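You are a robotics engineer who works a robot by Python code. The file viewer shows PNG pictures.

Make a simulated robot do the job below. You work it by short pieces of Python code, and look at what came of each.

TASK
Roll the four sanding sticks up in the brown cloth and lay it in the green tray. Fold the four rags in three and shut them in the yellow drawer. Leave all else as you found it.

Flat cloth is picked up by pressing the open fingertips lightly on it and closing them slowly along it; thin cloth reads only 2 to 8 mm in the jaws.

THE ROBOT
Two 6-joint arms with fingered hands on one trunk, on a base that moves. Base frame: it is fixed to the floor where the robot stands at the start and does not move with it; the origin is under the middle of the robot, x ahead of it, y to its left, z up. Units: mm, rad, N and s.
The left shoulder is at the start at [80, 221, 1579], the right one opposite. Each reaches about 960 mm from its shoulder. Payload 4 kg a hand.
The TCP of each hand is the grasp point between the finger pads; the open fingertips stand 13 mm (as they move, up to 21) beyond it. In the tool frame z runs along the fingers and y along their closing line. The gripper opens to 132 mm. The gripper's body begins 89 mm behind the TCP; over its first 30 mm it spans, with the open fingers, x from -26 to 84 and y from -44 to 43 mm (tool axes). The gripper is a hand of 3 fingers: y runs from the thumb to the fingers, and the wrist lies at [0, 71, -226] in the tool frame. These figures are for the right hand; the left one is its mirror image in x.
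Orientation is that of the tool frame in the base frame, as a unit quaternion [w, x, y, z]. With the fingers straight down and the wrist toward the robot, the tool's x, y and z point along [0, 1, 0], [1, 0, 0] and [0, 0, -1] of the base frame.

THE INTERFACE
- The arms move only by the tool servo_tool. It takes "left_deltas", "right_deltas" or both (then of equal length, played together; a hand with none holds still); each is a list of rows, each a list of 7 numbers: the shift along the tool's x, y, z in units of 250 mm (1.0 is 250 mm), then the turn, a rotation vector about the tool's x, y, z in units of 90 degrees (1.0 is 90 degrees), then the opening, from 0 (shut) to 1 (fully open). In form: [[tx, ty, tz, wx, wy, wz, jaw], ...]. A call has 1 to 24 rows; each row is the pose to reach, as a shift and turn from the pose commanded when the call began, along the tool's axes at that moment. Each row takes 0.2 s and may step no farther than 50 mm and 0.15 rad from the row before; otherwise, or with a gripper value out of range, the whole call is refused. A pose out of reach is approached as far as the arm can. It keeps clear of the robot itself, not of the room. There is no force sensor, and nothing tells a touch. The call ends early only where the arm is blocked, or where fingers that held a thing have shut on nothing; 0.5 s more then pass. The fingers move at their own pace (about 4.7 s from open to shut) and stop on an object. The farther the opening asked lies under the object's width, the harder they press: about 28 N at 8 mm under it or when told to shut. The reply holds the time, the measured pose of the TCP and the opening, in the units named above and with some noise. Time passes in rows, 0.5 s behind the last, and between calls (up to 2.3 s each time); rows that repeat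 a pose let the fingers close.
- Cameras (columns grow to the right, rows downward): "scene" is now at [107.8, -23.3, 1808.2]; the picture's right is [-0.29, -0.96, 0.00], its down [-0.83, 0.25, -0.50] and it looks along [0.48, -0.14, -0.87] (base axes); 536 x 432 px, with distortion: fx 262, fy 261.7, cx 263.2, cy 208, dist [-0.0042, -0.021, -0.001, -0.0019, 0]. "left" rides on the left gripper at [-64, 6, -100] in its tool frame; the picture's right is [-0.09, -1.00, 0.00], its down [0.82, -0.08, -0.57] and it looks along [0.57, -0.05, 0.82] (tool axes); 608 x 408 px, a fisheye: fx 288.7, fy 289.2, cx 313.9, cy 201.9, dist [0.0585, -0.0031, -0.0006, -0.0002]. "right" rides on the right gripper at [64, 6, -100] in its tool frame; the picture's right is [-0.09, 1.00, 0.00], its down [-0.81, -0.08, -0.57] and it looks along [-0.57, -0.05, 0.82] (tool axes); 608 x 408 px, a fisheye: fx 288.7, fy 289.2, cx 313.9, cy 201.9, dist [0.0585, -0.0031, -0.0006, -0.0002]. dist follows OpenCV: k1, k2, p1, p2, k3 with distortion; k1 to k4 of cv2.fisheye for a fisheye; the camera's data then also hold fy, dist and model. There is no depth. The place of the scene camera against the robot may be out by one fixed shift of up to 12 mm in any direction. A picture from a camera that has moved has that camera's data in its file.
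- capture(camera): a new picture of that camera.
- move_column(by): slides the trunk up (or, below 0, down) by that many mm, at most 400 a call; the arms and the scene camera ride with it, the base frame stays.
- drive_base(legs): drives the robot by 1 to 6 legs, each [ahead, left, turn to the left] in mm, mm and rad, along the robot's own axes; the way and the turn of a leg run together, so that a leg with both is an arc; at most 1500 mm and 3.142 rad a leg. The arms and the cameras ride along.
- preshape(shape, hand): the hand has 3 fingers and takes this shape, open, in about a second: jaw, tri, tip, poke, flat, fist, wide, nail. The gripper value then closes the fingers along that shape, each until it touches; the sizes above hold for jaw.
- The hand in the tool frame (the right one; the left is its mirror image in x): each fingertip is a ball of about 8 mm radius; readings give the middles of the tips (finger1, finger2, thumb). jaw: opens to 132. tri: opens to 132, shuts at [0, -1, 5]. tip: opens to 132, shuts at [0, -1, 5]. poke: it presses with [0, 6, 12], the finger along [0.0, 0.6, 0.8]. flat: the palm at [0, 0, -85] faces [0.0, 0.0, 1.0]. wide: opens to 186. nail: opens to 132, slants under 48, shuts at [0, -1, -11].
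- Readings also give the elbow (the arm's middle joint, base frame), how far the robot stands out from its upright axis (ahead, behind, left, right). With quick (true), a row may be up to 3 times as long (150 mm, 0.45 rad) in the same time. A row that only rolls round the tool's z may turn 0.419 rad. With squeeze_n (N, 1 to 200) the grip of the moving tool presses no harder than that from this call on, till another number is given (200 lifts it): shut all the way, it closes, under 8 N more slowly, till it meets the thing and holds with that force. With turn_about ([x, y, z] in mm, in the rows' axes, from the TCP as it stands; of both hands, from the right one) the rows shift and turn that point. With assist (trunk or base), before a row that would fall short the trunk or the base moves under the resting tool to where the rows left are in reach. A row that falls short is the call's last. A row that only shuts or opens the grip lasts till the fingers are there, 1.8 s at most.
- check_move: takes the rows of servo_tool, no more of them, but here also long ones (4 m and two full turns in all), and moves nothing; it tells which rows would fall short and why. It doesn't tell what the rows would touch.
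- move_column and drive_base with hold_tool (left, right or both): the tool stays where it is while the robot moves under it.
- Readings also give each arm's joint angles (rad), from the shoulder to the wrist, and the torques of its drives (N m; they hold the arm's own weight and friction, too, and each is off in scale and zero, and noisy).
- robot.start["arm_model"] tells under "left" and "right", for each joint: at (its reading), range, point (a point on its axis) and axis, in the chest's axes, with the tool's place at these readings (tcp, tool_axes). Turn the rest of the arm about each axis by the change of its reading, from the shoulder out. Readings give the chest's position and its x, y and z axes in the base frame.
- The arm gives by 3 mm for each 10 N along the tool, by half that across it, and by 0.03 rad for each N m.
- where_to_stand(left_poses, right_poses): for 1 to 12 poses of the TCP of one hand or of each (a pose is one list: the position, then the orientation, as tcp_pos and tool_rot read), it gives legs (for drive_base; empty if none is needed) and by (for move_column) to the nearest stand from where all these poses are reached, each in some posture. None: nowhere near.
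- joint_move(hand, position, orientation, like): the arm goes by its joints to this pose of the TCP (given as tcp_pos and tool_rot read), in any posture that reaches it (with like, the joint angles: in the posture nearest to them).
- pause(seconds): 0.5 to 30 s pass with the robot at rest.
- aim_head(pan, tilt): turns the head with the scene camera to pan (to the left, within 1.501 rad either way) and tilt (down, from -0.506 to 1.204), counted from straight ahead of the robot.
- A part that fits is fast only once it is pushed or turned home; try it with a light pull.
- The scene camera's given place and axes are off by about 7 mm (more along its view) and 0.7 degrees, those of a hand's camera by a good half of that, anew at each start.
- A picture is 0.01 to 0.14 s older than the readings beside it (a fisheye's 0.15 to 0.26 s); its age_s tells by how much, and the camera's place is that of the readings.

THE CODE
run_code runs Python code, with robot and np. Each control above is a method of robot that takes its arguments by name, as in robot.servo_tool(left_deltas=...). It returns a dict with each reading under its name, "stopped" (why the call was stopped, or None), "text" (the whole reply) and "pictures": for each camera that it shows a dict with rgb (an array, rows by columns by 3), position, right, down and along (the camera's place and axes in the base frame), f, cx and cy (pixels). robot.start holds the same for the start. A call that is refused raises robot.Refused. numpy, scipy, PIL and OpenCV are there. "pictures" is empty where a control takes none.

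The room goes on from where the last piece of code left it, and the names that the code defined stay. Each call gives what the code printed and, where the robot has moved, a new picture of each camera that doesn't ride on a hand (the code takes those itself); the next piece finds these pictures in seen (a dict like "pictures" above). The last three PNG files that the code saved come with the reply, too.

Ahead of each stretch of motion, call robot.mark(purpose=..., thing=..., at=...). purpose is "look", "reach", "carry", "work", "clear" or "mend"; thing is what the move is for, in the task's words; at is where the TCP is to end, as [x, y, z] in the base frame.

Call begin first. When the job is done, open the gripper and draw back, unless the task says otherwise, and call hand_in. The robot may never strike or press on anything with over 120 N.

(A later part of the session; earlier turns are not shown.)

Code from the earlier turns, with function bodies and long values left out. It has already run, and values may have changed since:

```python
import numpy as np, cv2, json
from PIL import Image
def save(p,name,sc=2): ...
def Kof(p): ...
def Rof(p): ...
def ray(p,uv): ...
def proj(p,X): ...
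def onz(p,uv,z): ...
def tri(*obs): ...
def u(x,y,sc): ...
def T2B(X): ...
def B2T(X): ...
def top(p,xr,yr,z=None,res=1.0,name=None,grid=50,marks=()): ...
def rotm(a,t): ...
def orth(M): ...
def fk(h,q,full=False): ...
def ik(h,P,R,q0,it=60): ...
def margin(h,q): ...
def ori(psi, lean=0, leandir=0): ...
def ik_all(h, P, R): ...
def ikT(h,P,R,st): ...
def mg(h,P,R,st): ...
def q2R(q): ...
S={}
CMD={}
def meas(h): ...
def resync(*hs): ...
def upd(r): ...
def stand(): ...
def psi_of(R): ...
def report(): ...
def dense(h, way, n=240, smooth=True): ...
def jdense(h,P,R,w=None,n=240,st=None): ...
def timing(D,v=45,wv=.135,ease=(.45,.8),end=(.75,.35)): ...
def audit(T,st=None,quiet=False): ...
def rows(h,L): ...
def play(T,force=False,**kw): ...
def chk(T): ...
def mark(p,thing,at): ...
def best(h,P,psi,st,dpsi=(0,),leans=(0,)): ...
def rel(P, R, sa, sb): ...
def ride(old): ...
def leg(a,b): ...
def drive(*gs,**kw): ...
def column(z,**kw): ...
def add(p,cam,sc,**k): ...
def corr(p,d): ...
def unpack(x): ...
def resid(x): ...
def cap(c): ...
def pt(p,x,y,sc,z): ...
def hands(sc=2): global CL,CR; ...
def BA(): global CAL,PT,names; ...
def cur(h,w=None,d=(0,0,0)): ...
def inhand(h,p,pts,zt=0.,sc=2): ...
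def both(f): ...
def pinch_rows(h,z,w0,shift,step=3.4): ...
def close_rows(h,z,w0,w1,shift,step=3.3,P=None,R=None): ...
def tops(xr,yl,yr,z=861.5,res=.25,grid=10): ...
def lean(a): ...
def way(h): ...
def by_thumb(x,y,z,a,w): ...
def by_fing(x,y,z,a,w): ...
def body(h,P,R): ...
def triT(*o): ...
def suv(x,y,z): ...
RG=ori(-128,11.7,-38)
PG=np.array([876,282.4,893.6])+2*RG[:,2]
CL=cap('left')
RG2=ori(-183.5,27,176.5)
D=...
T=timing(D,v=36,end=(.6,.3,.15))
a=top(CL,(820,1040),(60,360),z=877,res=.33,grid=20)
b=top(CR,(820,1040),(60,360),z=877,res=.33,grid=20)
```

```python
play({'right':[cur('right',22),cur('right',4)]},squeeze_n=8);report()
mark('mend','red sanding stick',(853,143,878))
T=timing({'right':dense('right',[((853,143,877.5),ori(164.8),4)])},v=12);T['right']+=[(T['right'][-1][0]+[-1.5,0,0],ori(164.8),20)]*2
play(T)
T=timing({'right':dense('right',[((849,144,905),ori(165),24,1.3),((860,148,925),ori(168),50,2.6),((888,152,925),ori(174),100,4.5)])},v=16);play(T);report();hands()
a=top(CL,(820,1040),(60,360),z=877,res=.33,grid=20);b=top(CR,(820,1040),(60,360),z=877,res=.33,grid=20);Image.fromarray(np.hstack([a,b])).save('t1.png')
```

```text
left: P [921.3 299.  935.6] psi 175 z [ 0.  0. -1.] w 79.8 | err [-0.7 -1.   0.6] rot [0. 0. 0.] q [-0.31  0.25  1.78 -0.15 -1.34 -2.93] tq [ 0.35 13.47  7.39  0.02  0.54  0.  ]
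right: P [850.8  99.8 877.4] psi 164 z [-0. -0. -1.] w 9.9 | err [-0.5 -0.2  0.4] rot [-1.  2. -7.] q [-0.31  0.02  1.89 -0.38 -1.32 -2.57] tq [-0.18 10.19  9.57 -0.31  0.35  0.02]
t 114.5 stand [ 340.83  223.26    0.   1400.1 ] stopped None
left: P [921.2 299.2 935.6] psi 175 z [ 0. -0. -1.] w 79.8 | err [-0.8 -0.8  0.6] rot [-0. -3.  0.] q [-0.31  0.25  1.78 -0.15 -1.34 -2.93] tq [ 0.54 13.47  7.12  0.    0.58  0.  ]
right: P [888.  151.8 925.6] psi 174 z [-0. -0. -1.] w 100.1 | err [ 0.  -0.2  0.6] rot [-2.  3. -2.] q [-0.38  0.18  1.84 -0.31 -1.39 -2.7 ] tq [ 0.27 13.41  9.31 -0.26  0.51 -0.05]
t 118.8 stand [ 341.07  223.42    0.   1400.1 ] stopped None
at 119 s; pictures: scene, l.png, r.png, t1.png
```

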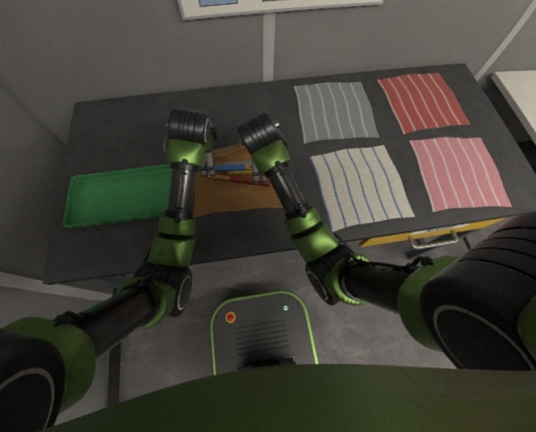

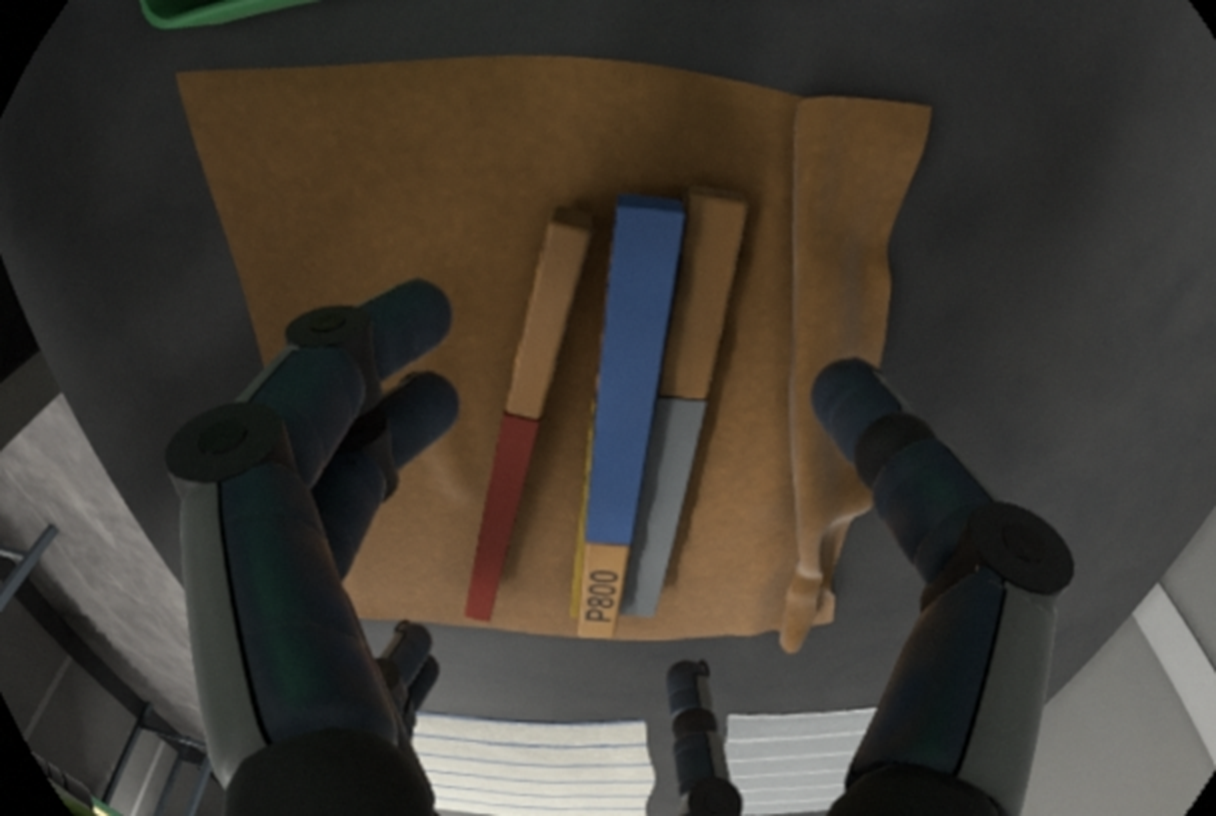

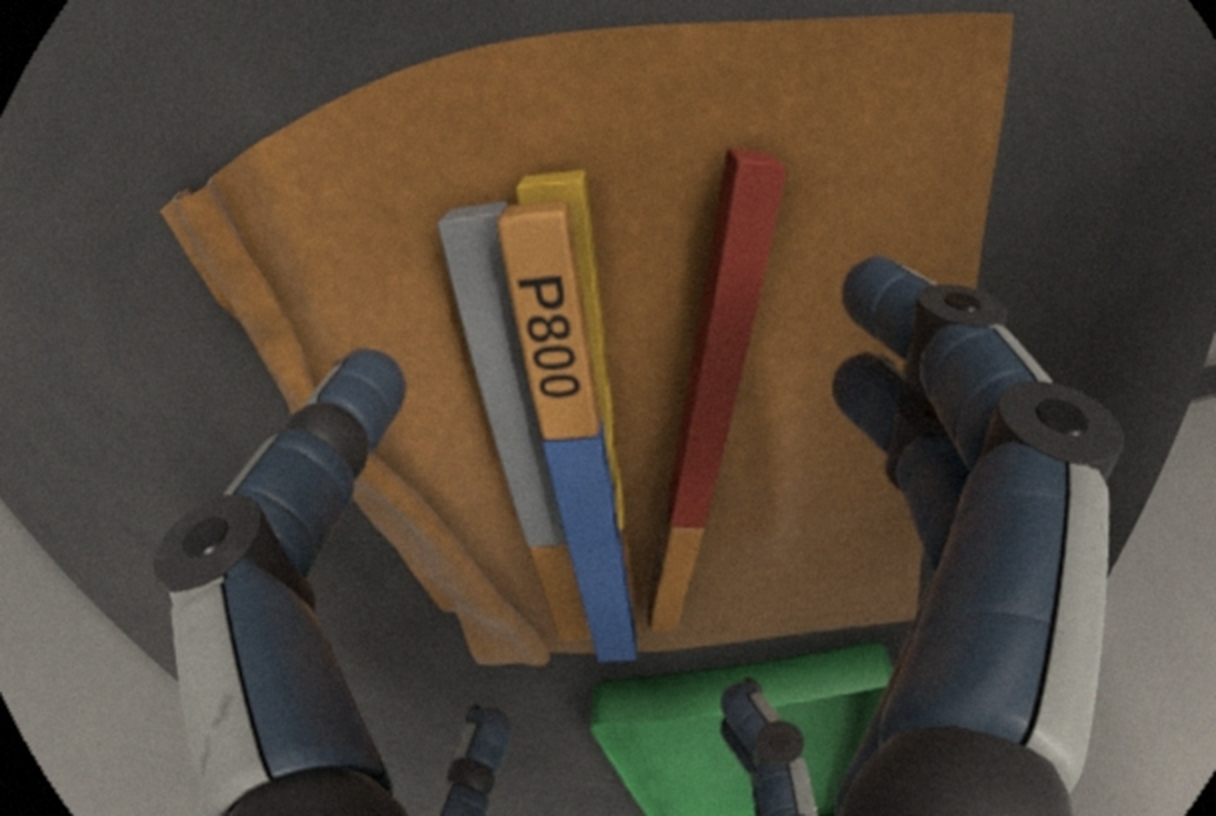

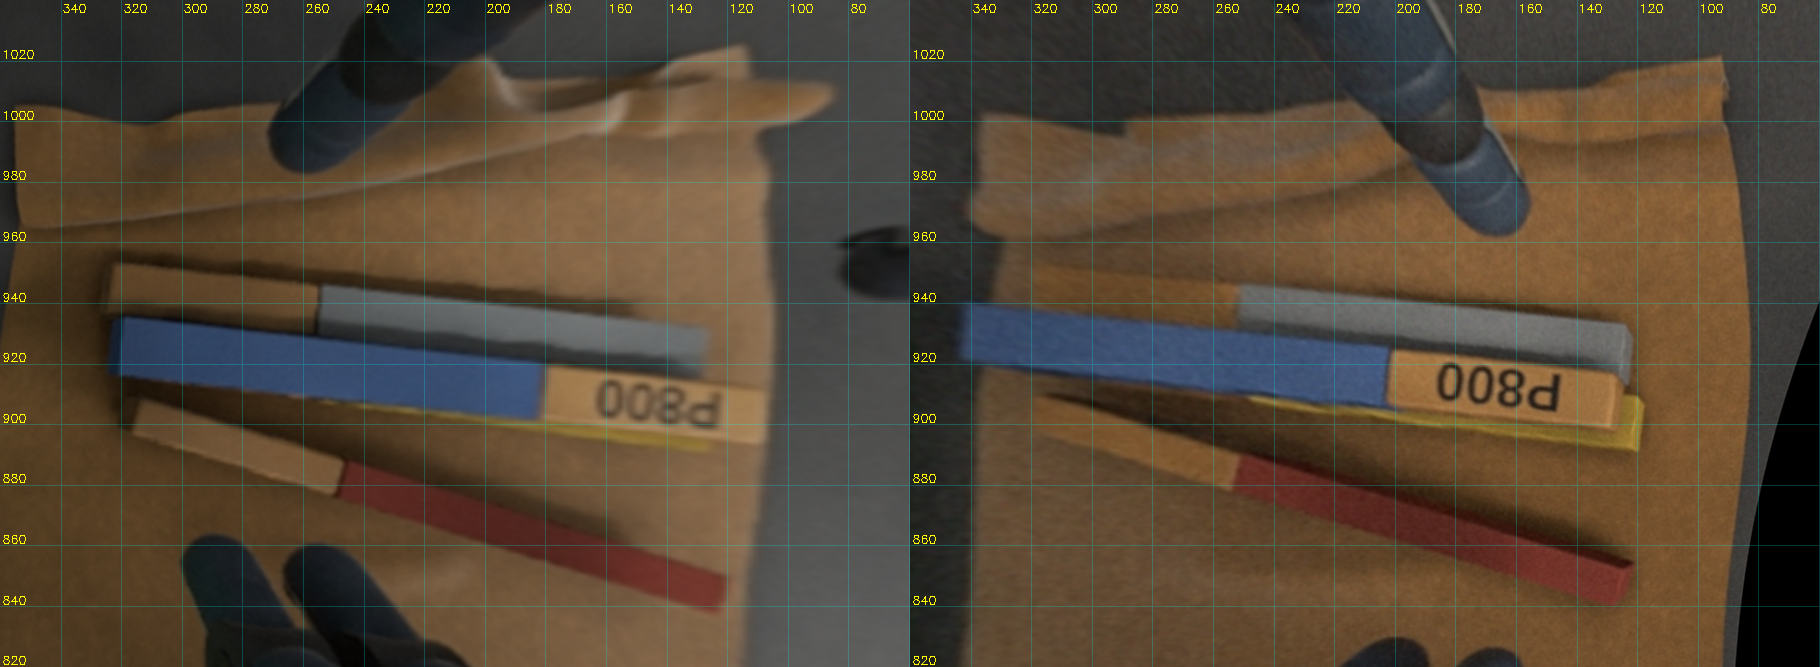

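```python
mark('mend','sanding sticks and brown cloth',(912,163,877))
Rr=ori(174)
D={'right':dense('right',[((893,165,905),Rr,94,1),((893,165,876.5),Rr,93,3)]),
   'left':dense('left',[((1005,280,925),lean(4),132,1.5),by_fing(960,272,898,4,132)+(3,)])}
T=timing(D,v=22,end=(.6,.3,.15))
n=9;T['right']+=[(np.array([893+19*(i+1)/n,165-2*(i+1)/n,876.5]),Rr,93-(93-44)*(i+1)/n) for i in range(n)]
T['left']+=[by_fing(960,272,z_,4,132) for z_ in(892,885,878,874,872,871)]+[by_fing(960+x,272,871,4,132) for x in(3,9,17)]
T['left']+=[by_fing(960+x,272,871,4,132) for x in(26,35,44,53,60,64)];T['right']+=[T['right'][-1]]*6
print(len(T['left']));audit(T);chk(T)
play(T,squeeze_n=6);report();hands();SC=cap('scene');top(SC,(720,1100),(20,420),z=865,res=.35,name='t1.png',grid=20);
```

```text
24
right 24 rows; margin 0.30 at 0 [-0.37  0.18  1.82 -0.31 -1.37 -2.7 ] max joint step 0.03 elbow min 1.64
left 24 rows; margin 0.08 at 0 [-0.31  0.27  1.73 -0.15 -1.32 -2.93] max joint step 0.09 elbow min 0.83
every row is in reach
left fingertips at the last pose, as now bent (base frame): [[974.0, 484.0, 873.0], [979.0, 460.0, 873.0], [1071.0, 491.0, 881.0]]
right fingertips at the last pose, as now bent (base frame): [[807.0, 321.0, 871.0], [804.0, 345.0, 872.0], [921.0, 344.0, 873.0]]
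left: P [1097.6  270.6  881. ] psi 180 z [ 0.07 -0.   -1.  ] w 132.1 | err [-0.1 -1.4 -0.2] rot [-4. -1. -4.] q [-0.28  0.71  0.87 -0.26 -0.84 -2.76] tq [ 0.26 21.78  7.19 -0.16  0.68  0.03]
right: P [912.5 162.7 876.4] psi 174 z [-0. -0. -1.] w 48.1 | err [ 0.5 -0.3 -0.1] rot [-2.  3. -2.] q [-0.38  0.21  1.65 -0.33 -1.24 -2.65] tq [ 0.04 14.27 10.59 -0.24  0.39 -0.07]
t 124.0 stand [ 342.25  223.18    0.   1400.1 ] stopped None
at 124 s; pictures: scene, l.png, r.png, t1.png
```

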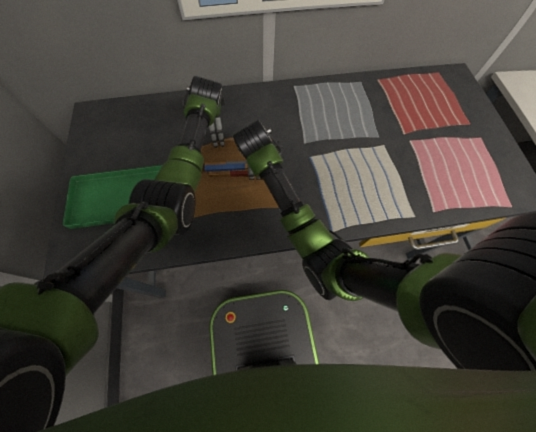

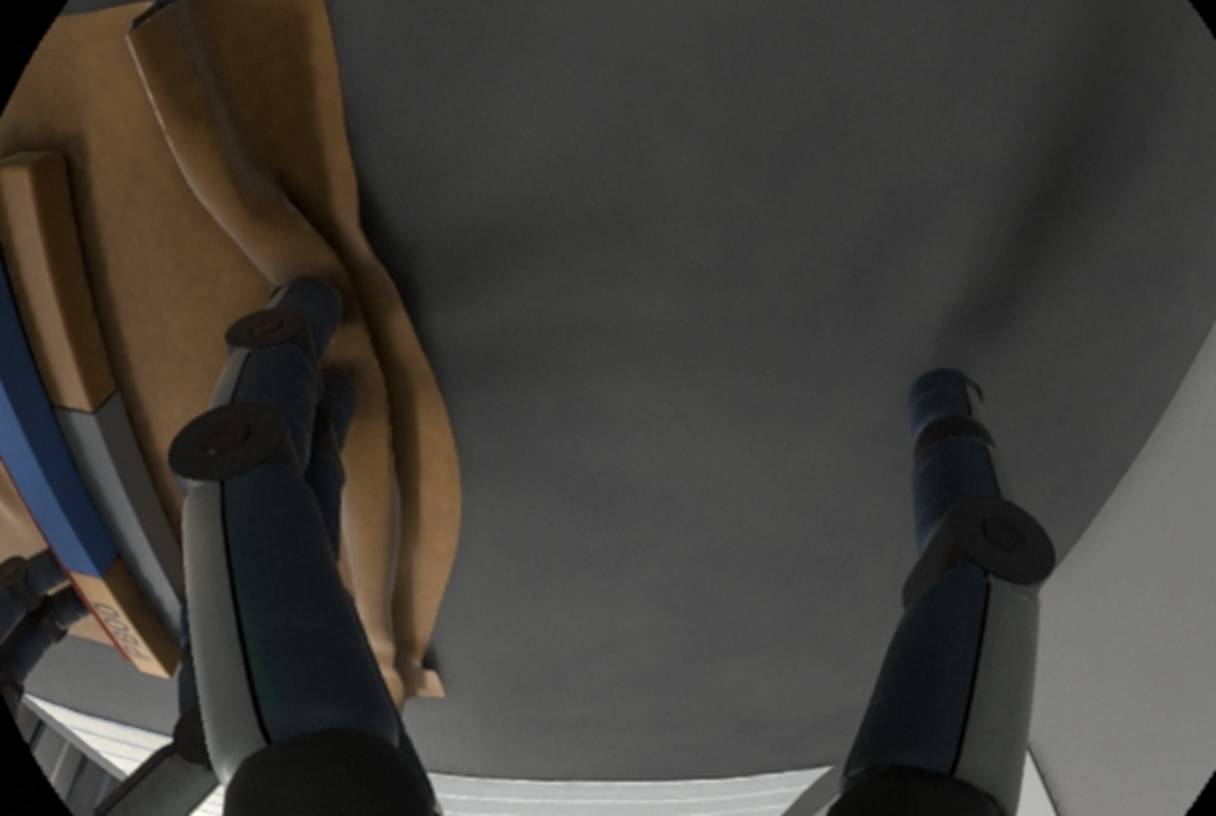

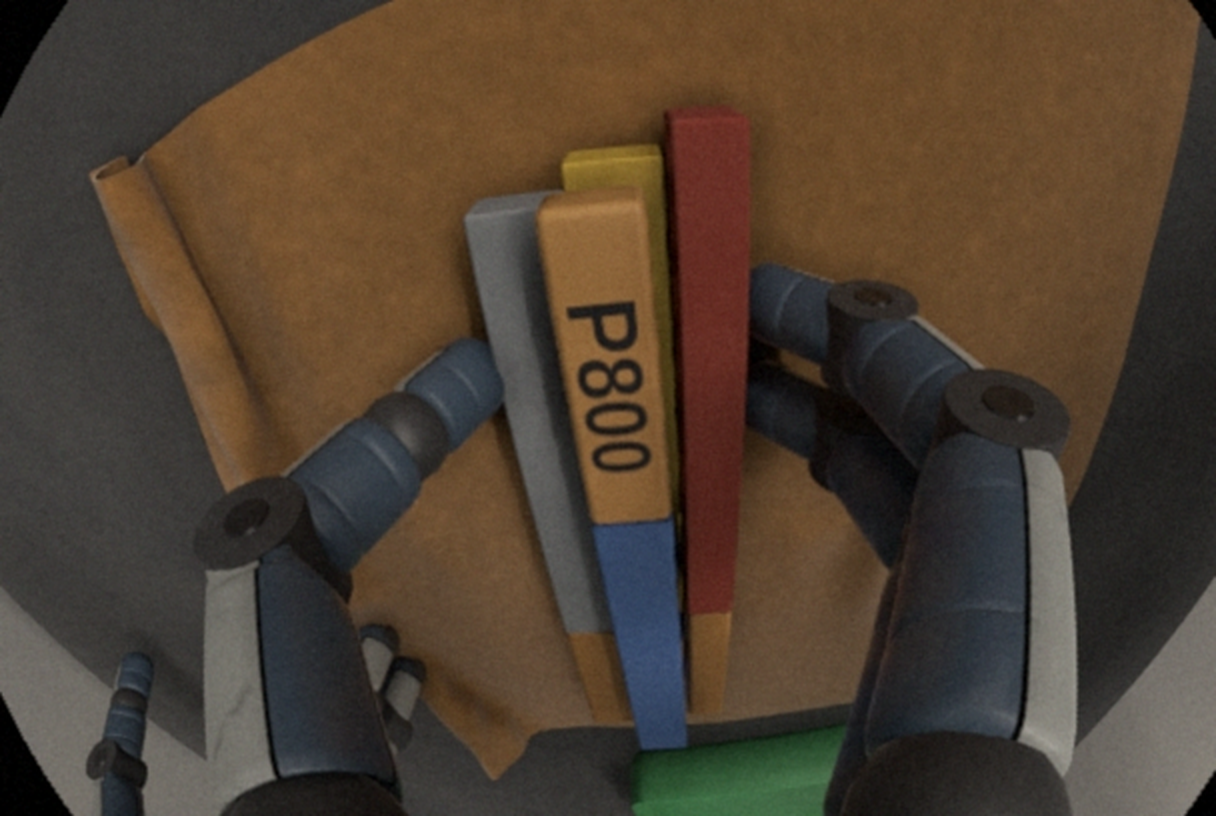

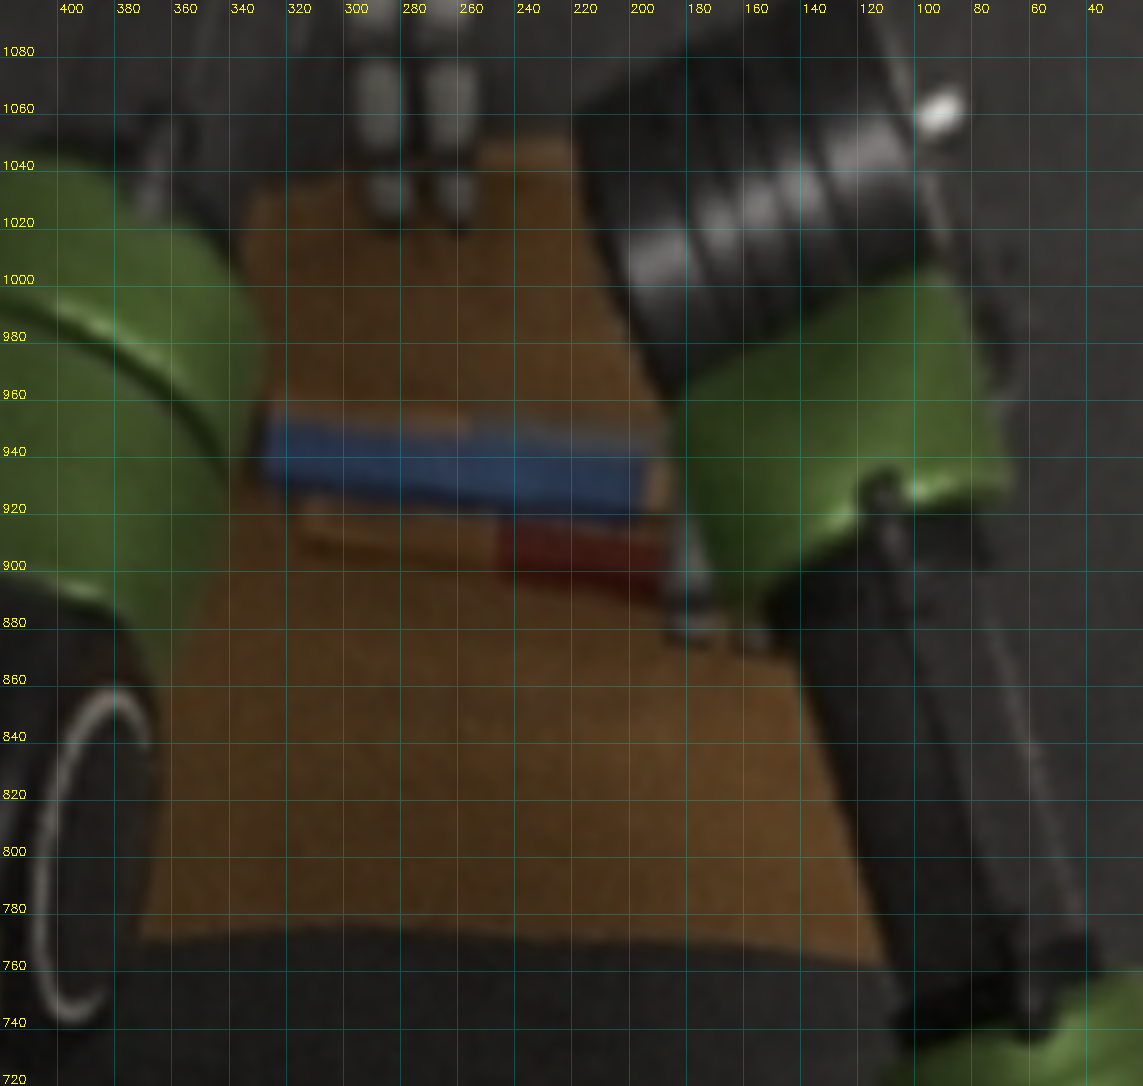

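```python
mark('reach','brown cloth',(806,310,888))
play({'right':[cur('right',62)]})
RN=ori(177,1.5,177)
PL=CMD['left'][0];PR=CMD['right'][0]
D={'left':dense('left',[(PL+[-2,0,28],None,125,1.3),((950,305,935),ori(180),80,4),((822,310,915),RN,40,7),((806,310,888),RN,38,8.3)]),
   'right':dense('right',[(PR+[0,0,30],None,62,1.3),((870,148,930),ori(175),50,3.5),((803,137,910),RN,38,7),((796,136,888),RN,38,8.3)])}
T=timing(D,v=40,ease=(.3,.6),end=(.7,.4,.2));audit(T);play(T);report();hands();tops((740,960),(200,400),(40,240),res=.25)
```

```text
left 12 rows; margin 0.14 at 6 [-0.31  0.23  1.8  -0.19 -1.36 -2.87] max joint step 0.22 elbow min 0.88
right 12 rows; margin 0.27 at 6 [-0.39  0.06  1.98 -0.29 -1.42 -2.73] max joint step 0.07 elbow min 1.67
left: P [805.2 309.8 888.3] psi 177 z [-0.03  0.   -1.  ] w 38.7 | err [-0.8 -0.2  0.3] rot [ 2. -1. -4.] q [-0.39 -0.06  2.01 -0.21 -1.31 -2.82] tq [ 0.73  7.41  7.55  0.03  0.58 -0.04]
right: P [795.9 136.4 888.7] psi 177 z [-0.02  0.   -1.  ] w 37.2 | err [-0.1  0.4  0.7] rot [ 3. -2.  2.] q [-0.41 -0.08  2.03 -0.29 -1.34 -2.7 ] tq [-0.2   8.41  9.22 -0.31  0.43  0.03]
t 128.3 stand [ 339.85  223.46    0.   1400.1 ] stopped None
at 128 s; pictures: scene, l.png, r.png, t1.png
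```

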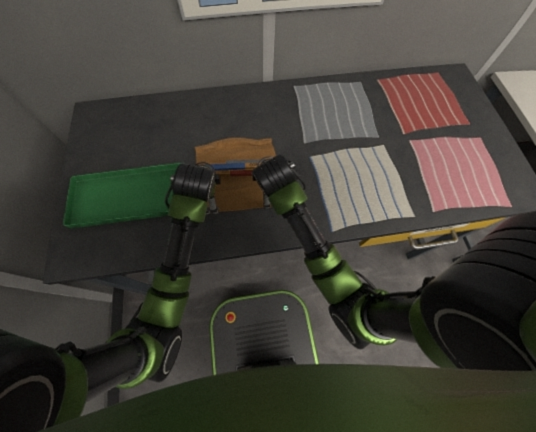

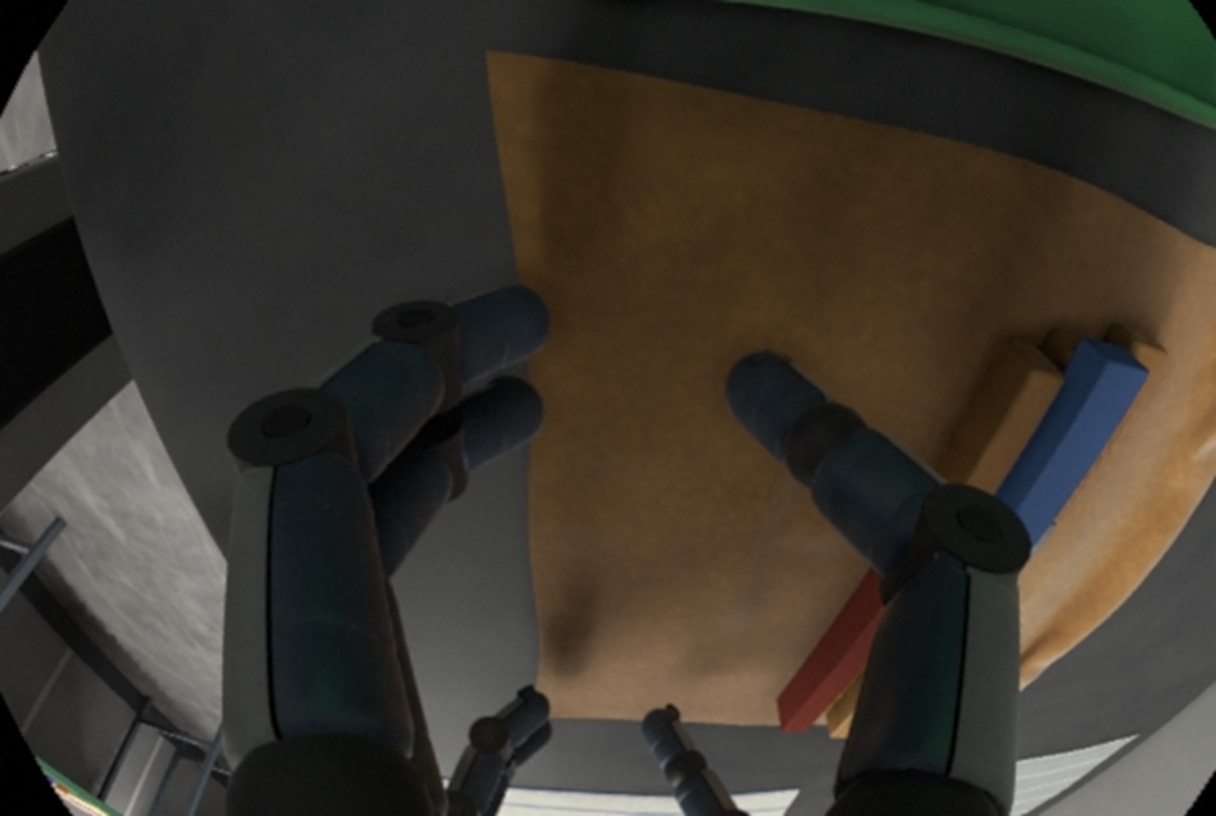

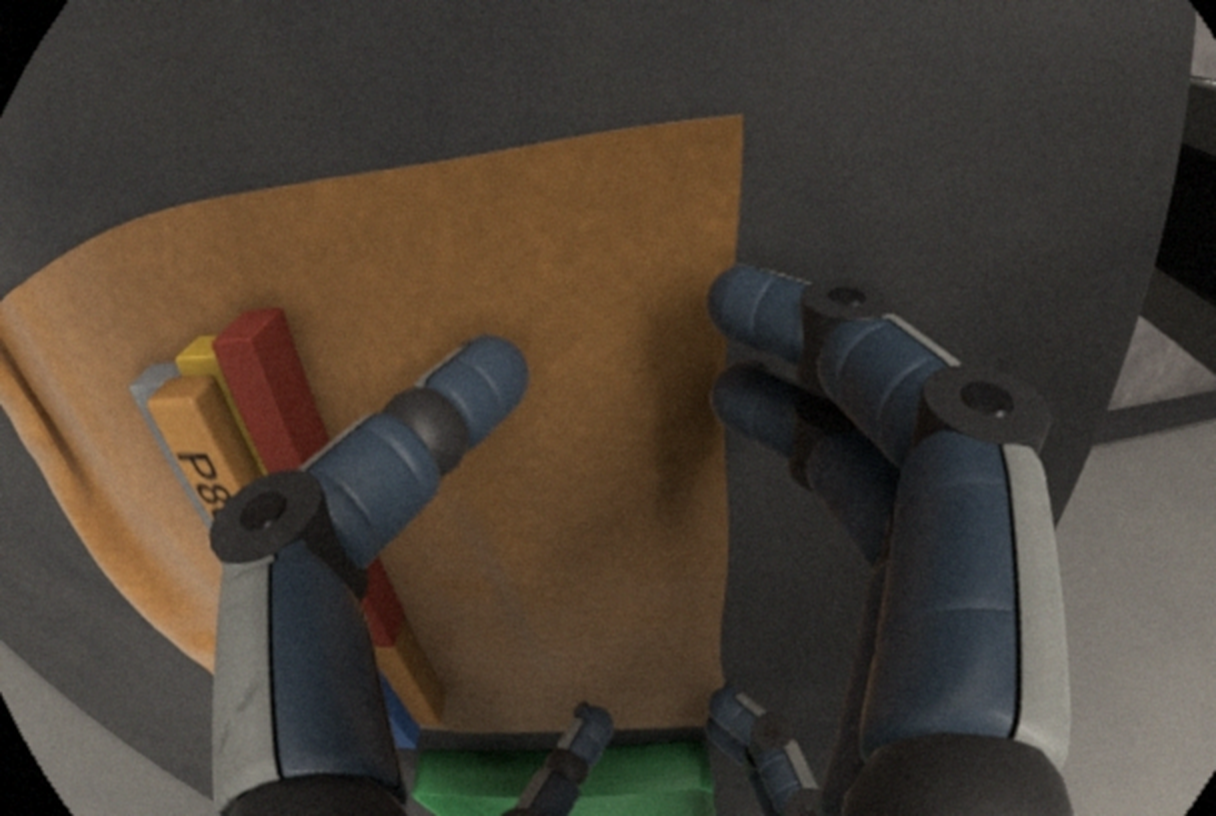

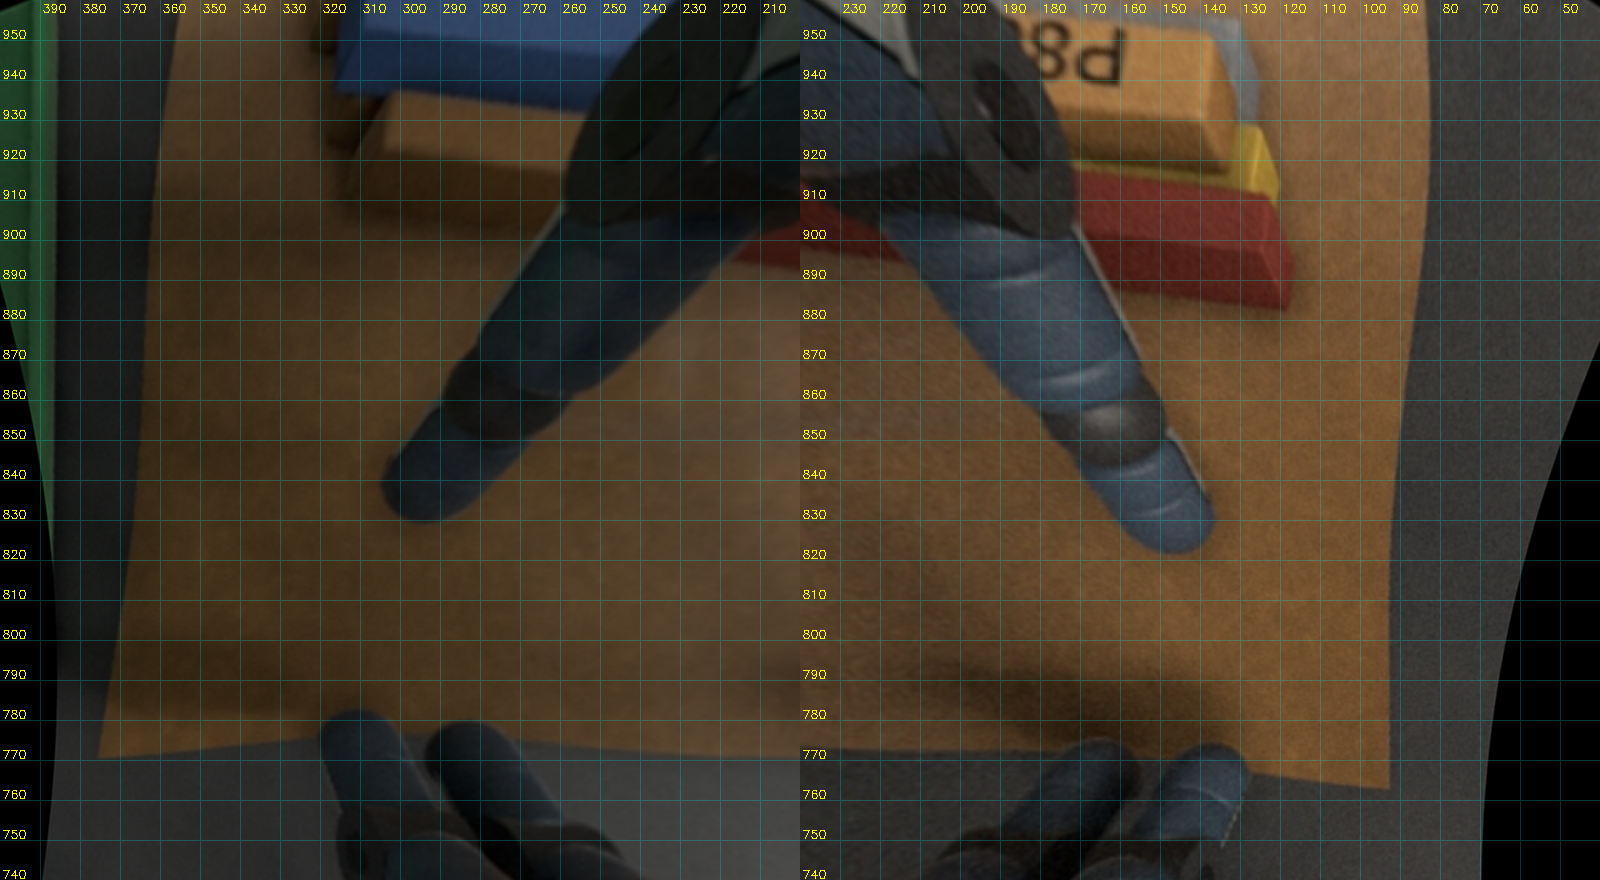

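```python
mark('reach','brown cloth',(825,310,872.5))
G={'left':((807.5,310),ori(179,1.5,179)),'right':((800,136),ori(174,1.5,174))}
T={}
for h,(xy,R) in G.items():
    T[h]=[(np.array([*xy,z_]),R,38) for z_ in(882,876.5,873.5,872.2)]
    T[h]+=close_rows(h,872.2,38,0,-18*np.r_[R[:2,1],0],P=T[h][-1][0],R=R);T[h].append(T[h][-1])
play(T,squeeze_n=25);report();print(S['left_fingertips'],S['right_fingertips']);hands();tops((740,960),(200,400),(40,240),res=.25)
```

```text
left: P [825.1 309.1 873.1] psi 179 z [-0.03  0.   -1.  ] w 3.9 | err [-0.4 -0.6  0.9] rot [ 2. -1. -3.] q [-0.38 -0.02  1.93 -0.23 -1.27 -2.79] tq [ 0.72  8.4   6.4  -0.16  0.51 -0.07]
right: P [818.3 134.5 872.8] psi 174 z [-0.03  0.01 -1.  ] w 5.7 | err [0.4 0.3 0.6] rot [3. 0. 3.] q [-0.39 -0.03  1.94 -0.31 -1.3  -2.66] tq [ 0.63  9.64  9.39 -0.46  0.28 -0.12]
t 131.9 stand [ 339.74  223.38    0.   1400.2 ] stopped None
[[-11.9, 3.5, 2.1], [12.4, 1.6, 1.5], [-0.7, -1.6, -0.6]] [[12.1, 6.6, 2.4], [-12.2, 3.0, 1.5], [0.2, -1.0, -1.8]]
at 132 s; pictures: scene, l.png, r.png, t1.png
```

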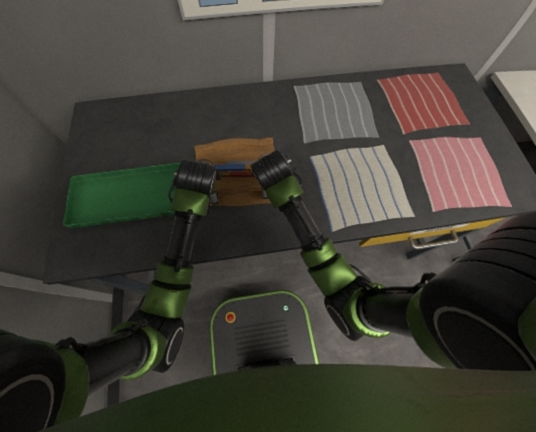

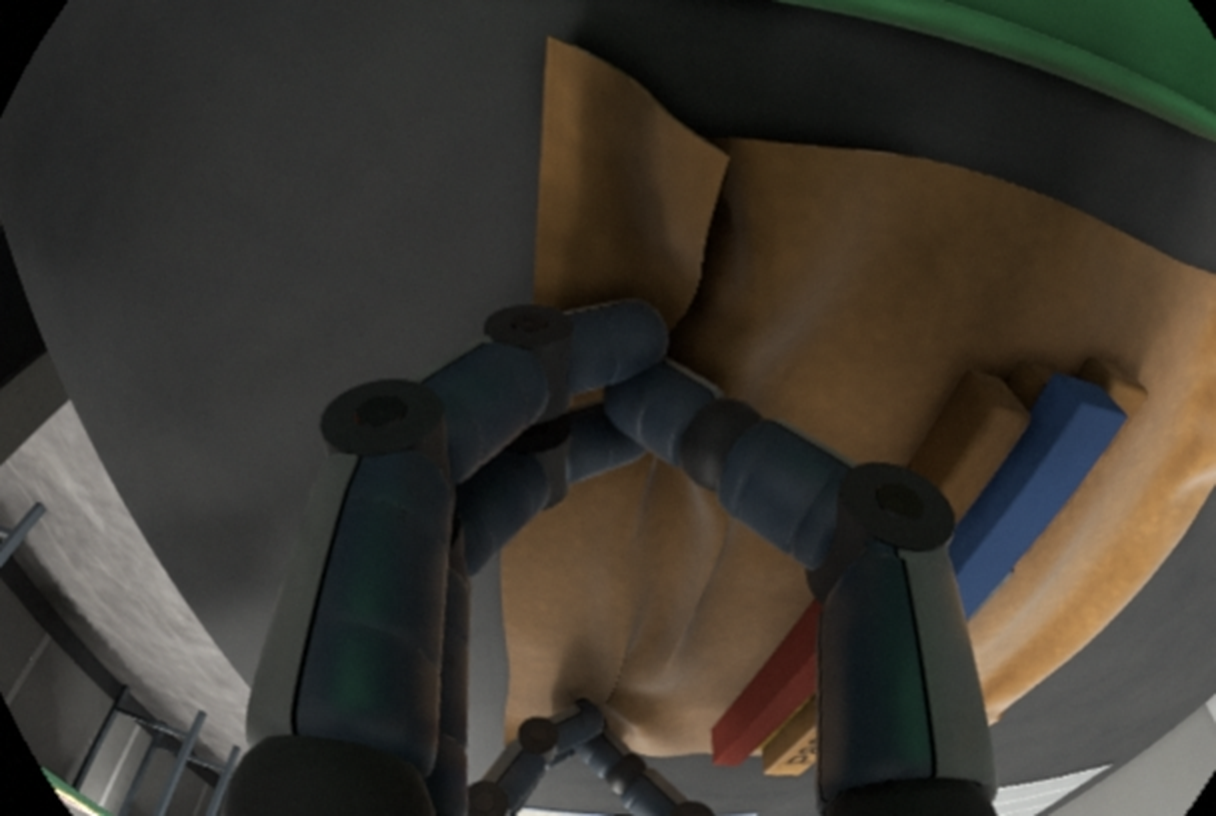

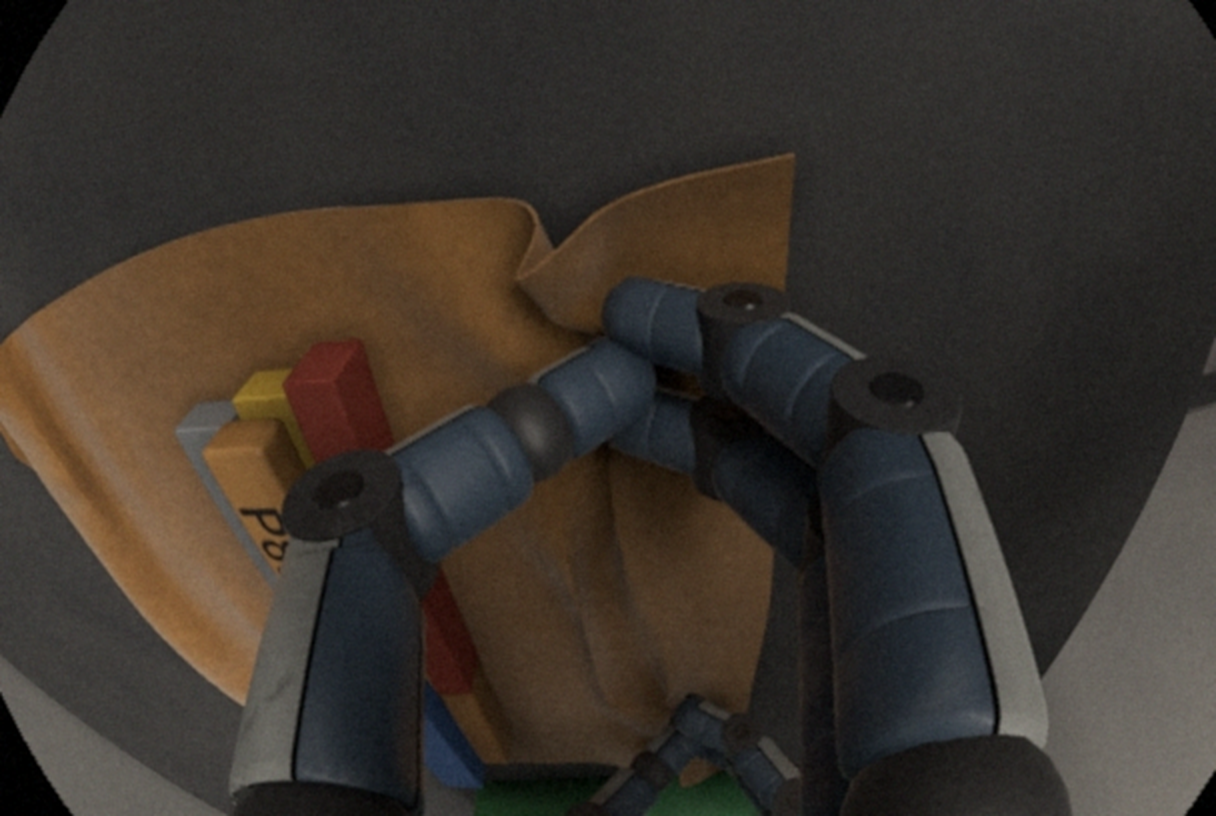

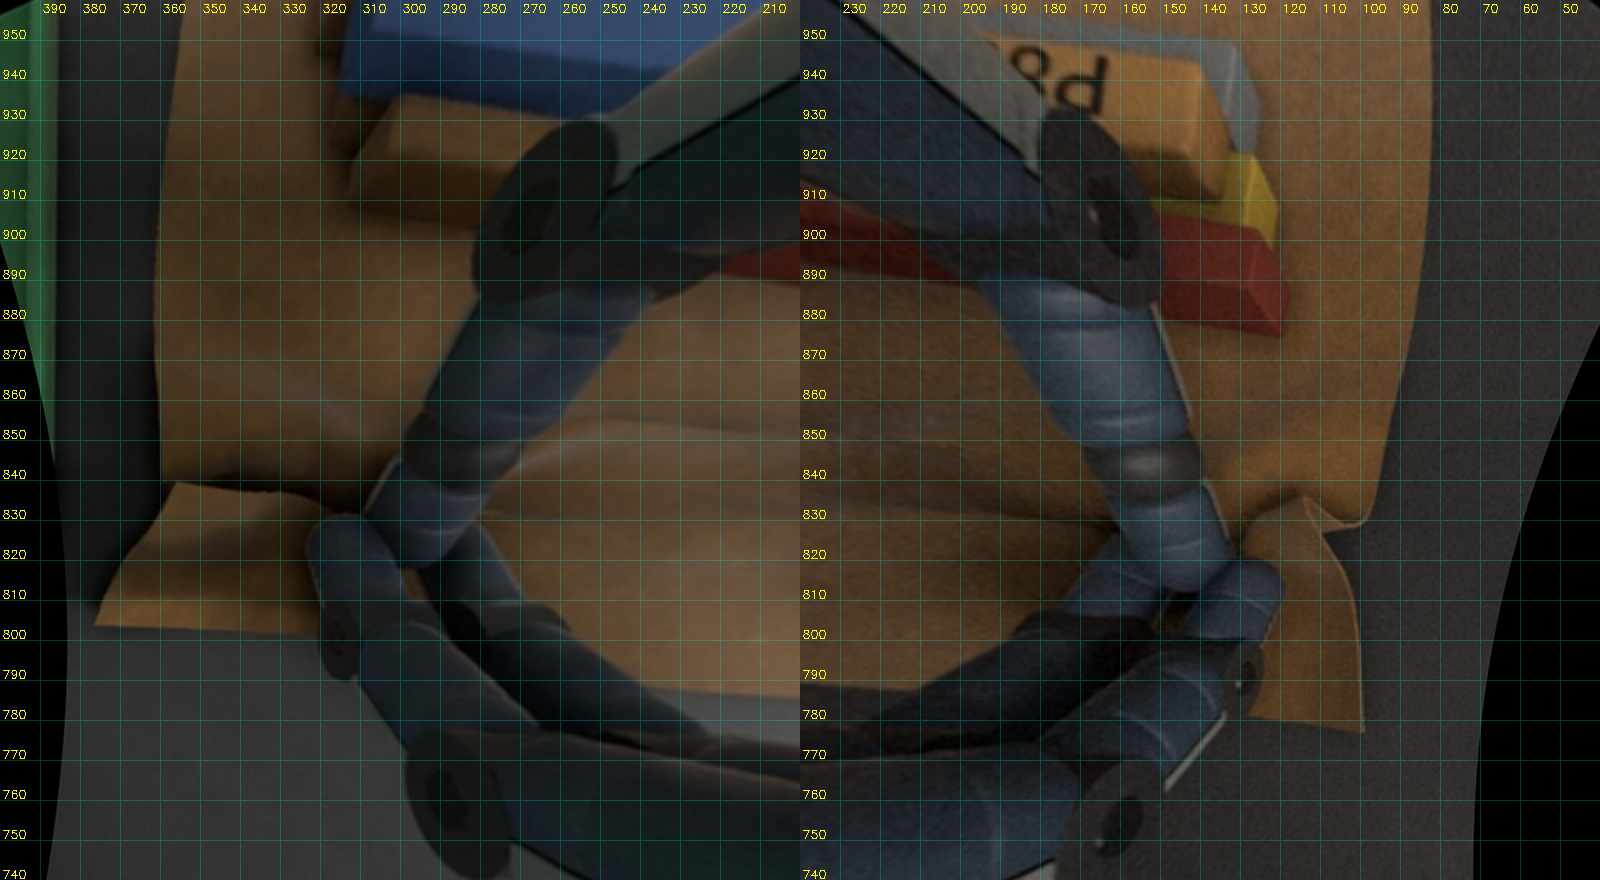

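```python
mark('mend','brown cloth',(815,310,879))
def tipspose(thumb_xy,psi,w,z,a=0):
    R=ori(psi,a,psi+180) if a>=0 else ori(psi,-a,psi)
    P=np.array([*thumb_xy,0.])+(w/2+8.5)*np.r_[R[:2,1],0];P[2]=z;return P,R,w
TH0={'left':((834,309.5),179,22),'right':((827,133.5),174,28)}
T={}
for h,(xy,ps,w) in TH0.items():
    T[h]=[(CMD[h][0]+[0,0,5],CMD[h][1],0),tipspose(xy,ps,w*.3,879),tipspose(xy,ps,w*.55,879),tipspose(xy,ps,w*.8,879),tipspose(xy,ps,w,879),tipspose(xy,ps,w,879)]
play(T);report();hands();tops((740,900),(200,400),(40,240),res=.22)
```

```text
left: P [814.8 309.5 879.1] psi 179 z [-0.  0. -1.] w 22.4 | err [ 0.3 -0.3  0.1] rot [ 0.  3. -3.] q [-0.39 -0.06  1.98 -0.24 -1.26 -2.78] tq [ 0.44  8.23  7.1  -0.04  0.53 -0.01]
right: P [804.8 135.7 878.9] psi 174 z [-0.  0. -1.] w 28.6 | err [ 0.2 -0.1 -0.1] rot [2. 1. 2.] q [-0.42 -0.07  2.   -0.34 -1.31 -2.63] tq [-0.61  9.26 10.13 -0.29  0.4  -0.05]
t 133.5 stand [ 339.95  223.44    0.   1400.1 ] stopped None
at 134 s; pictures: scene, l.png, r.png, t1.png
```

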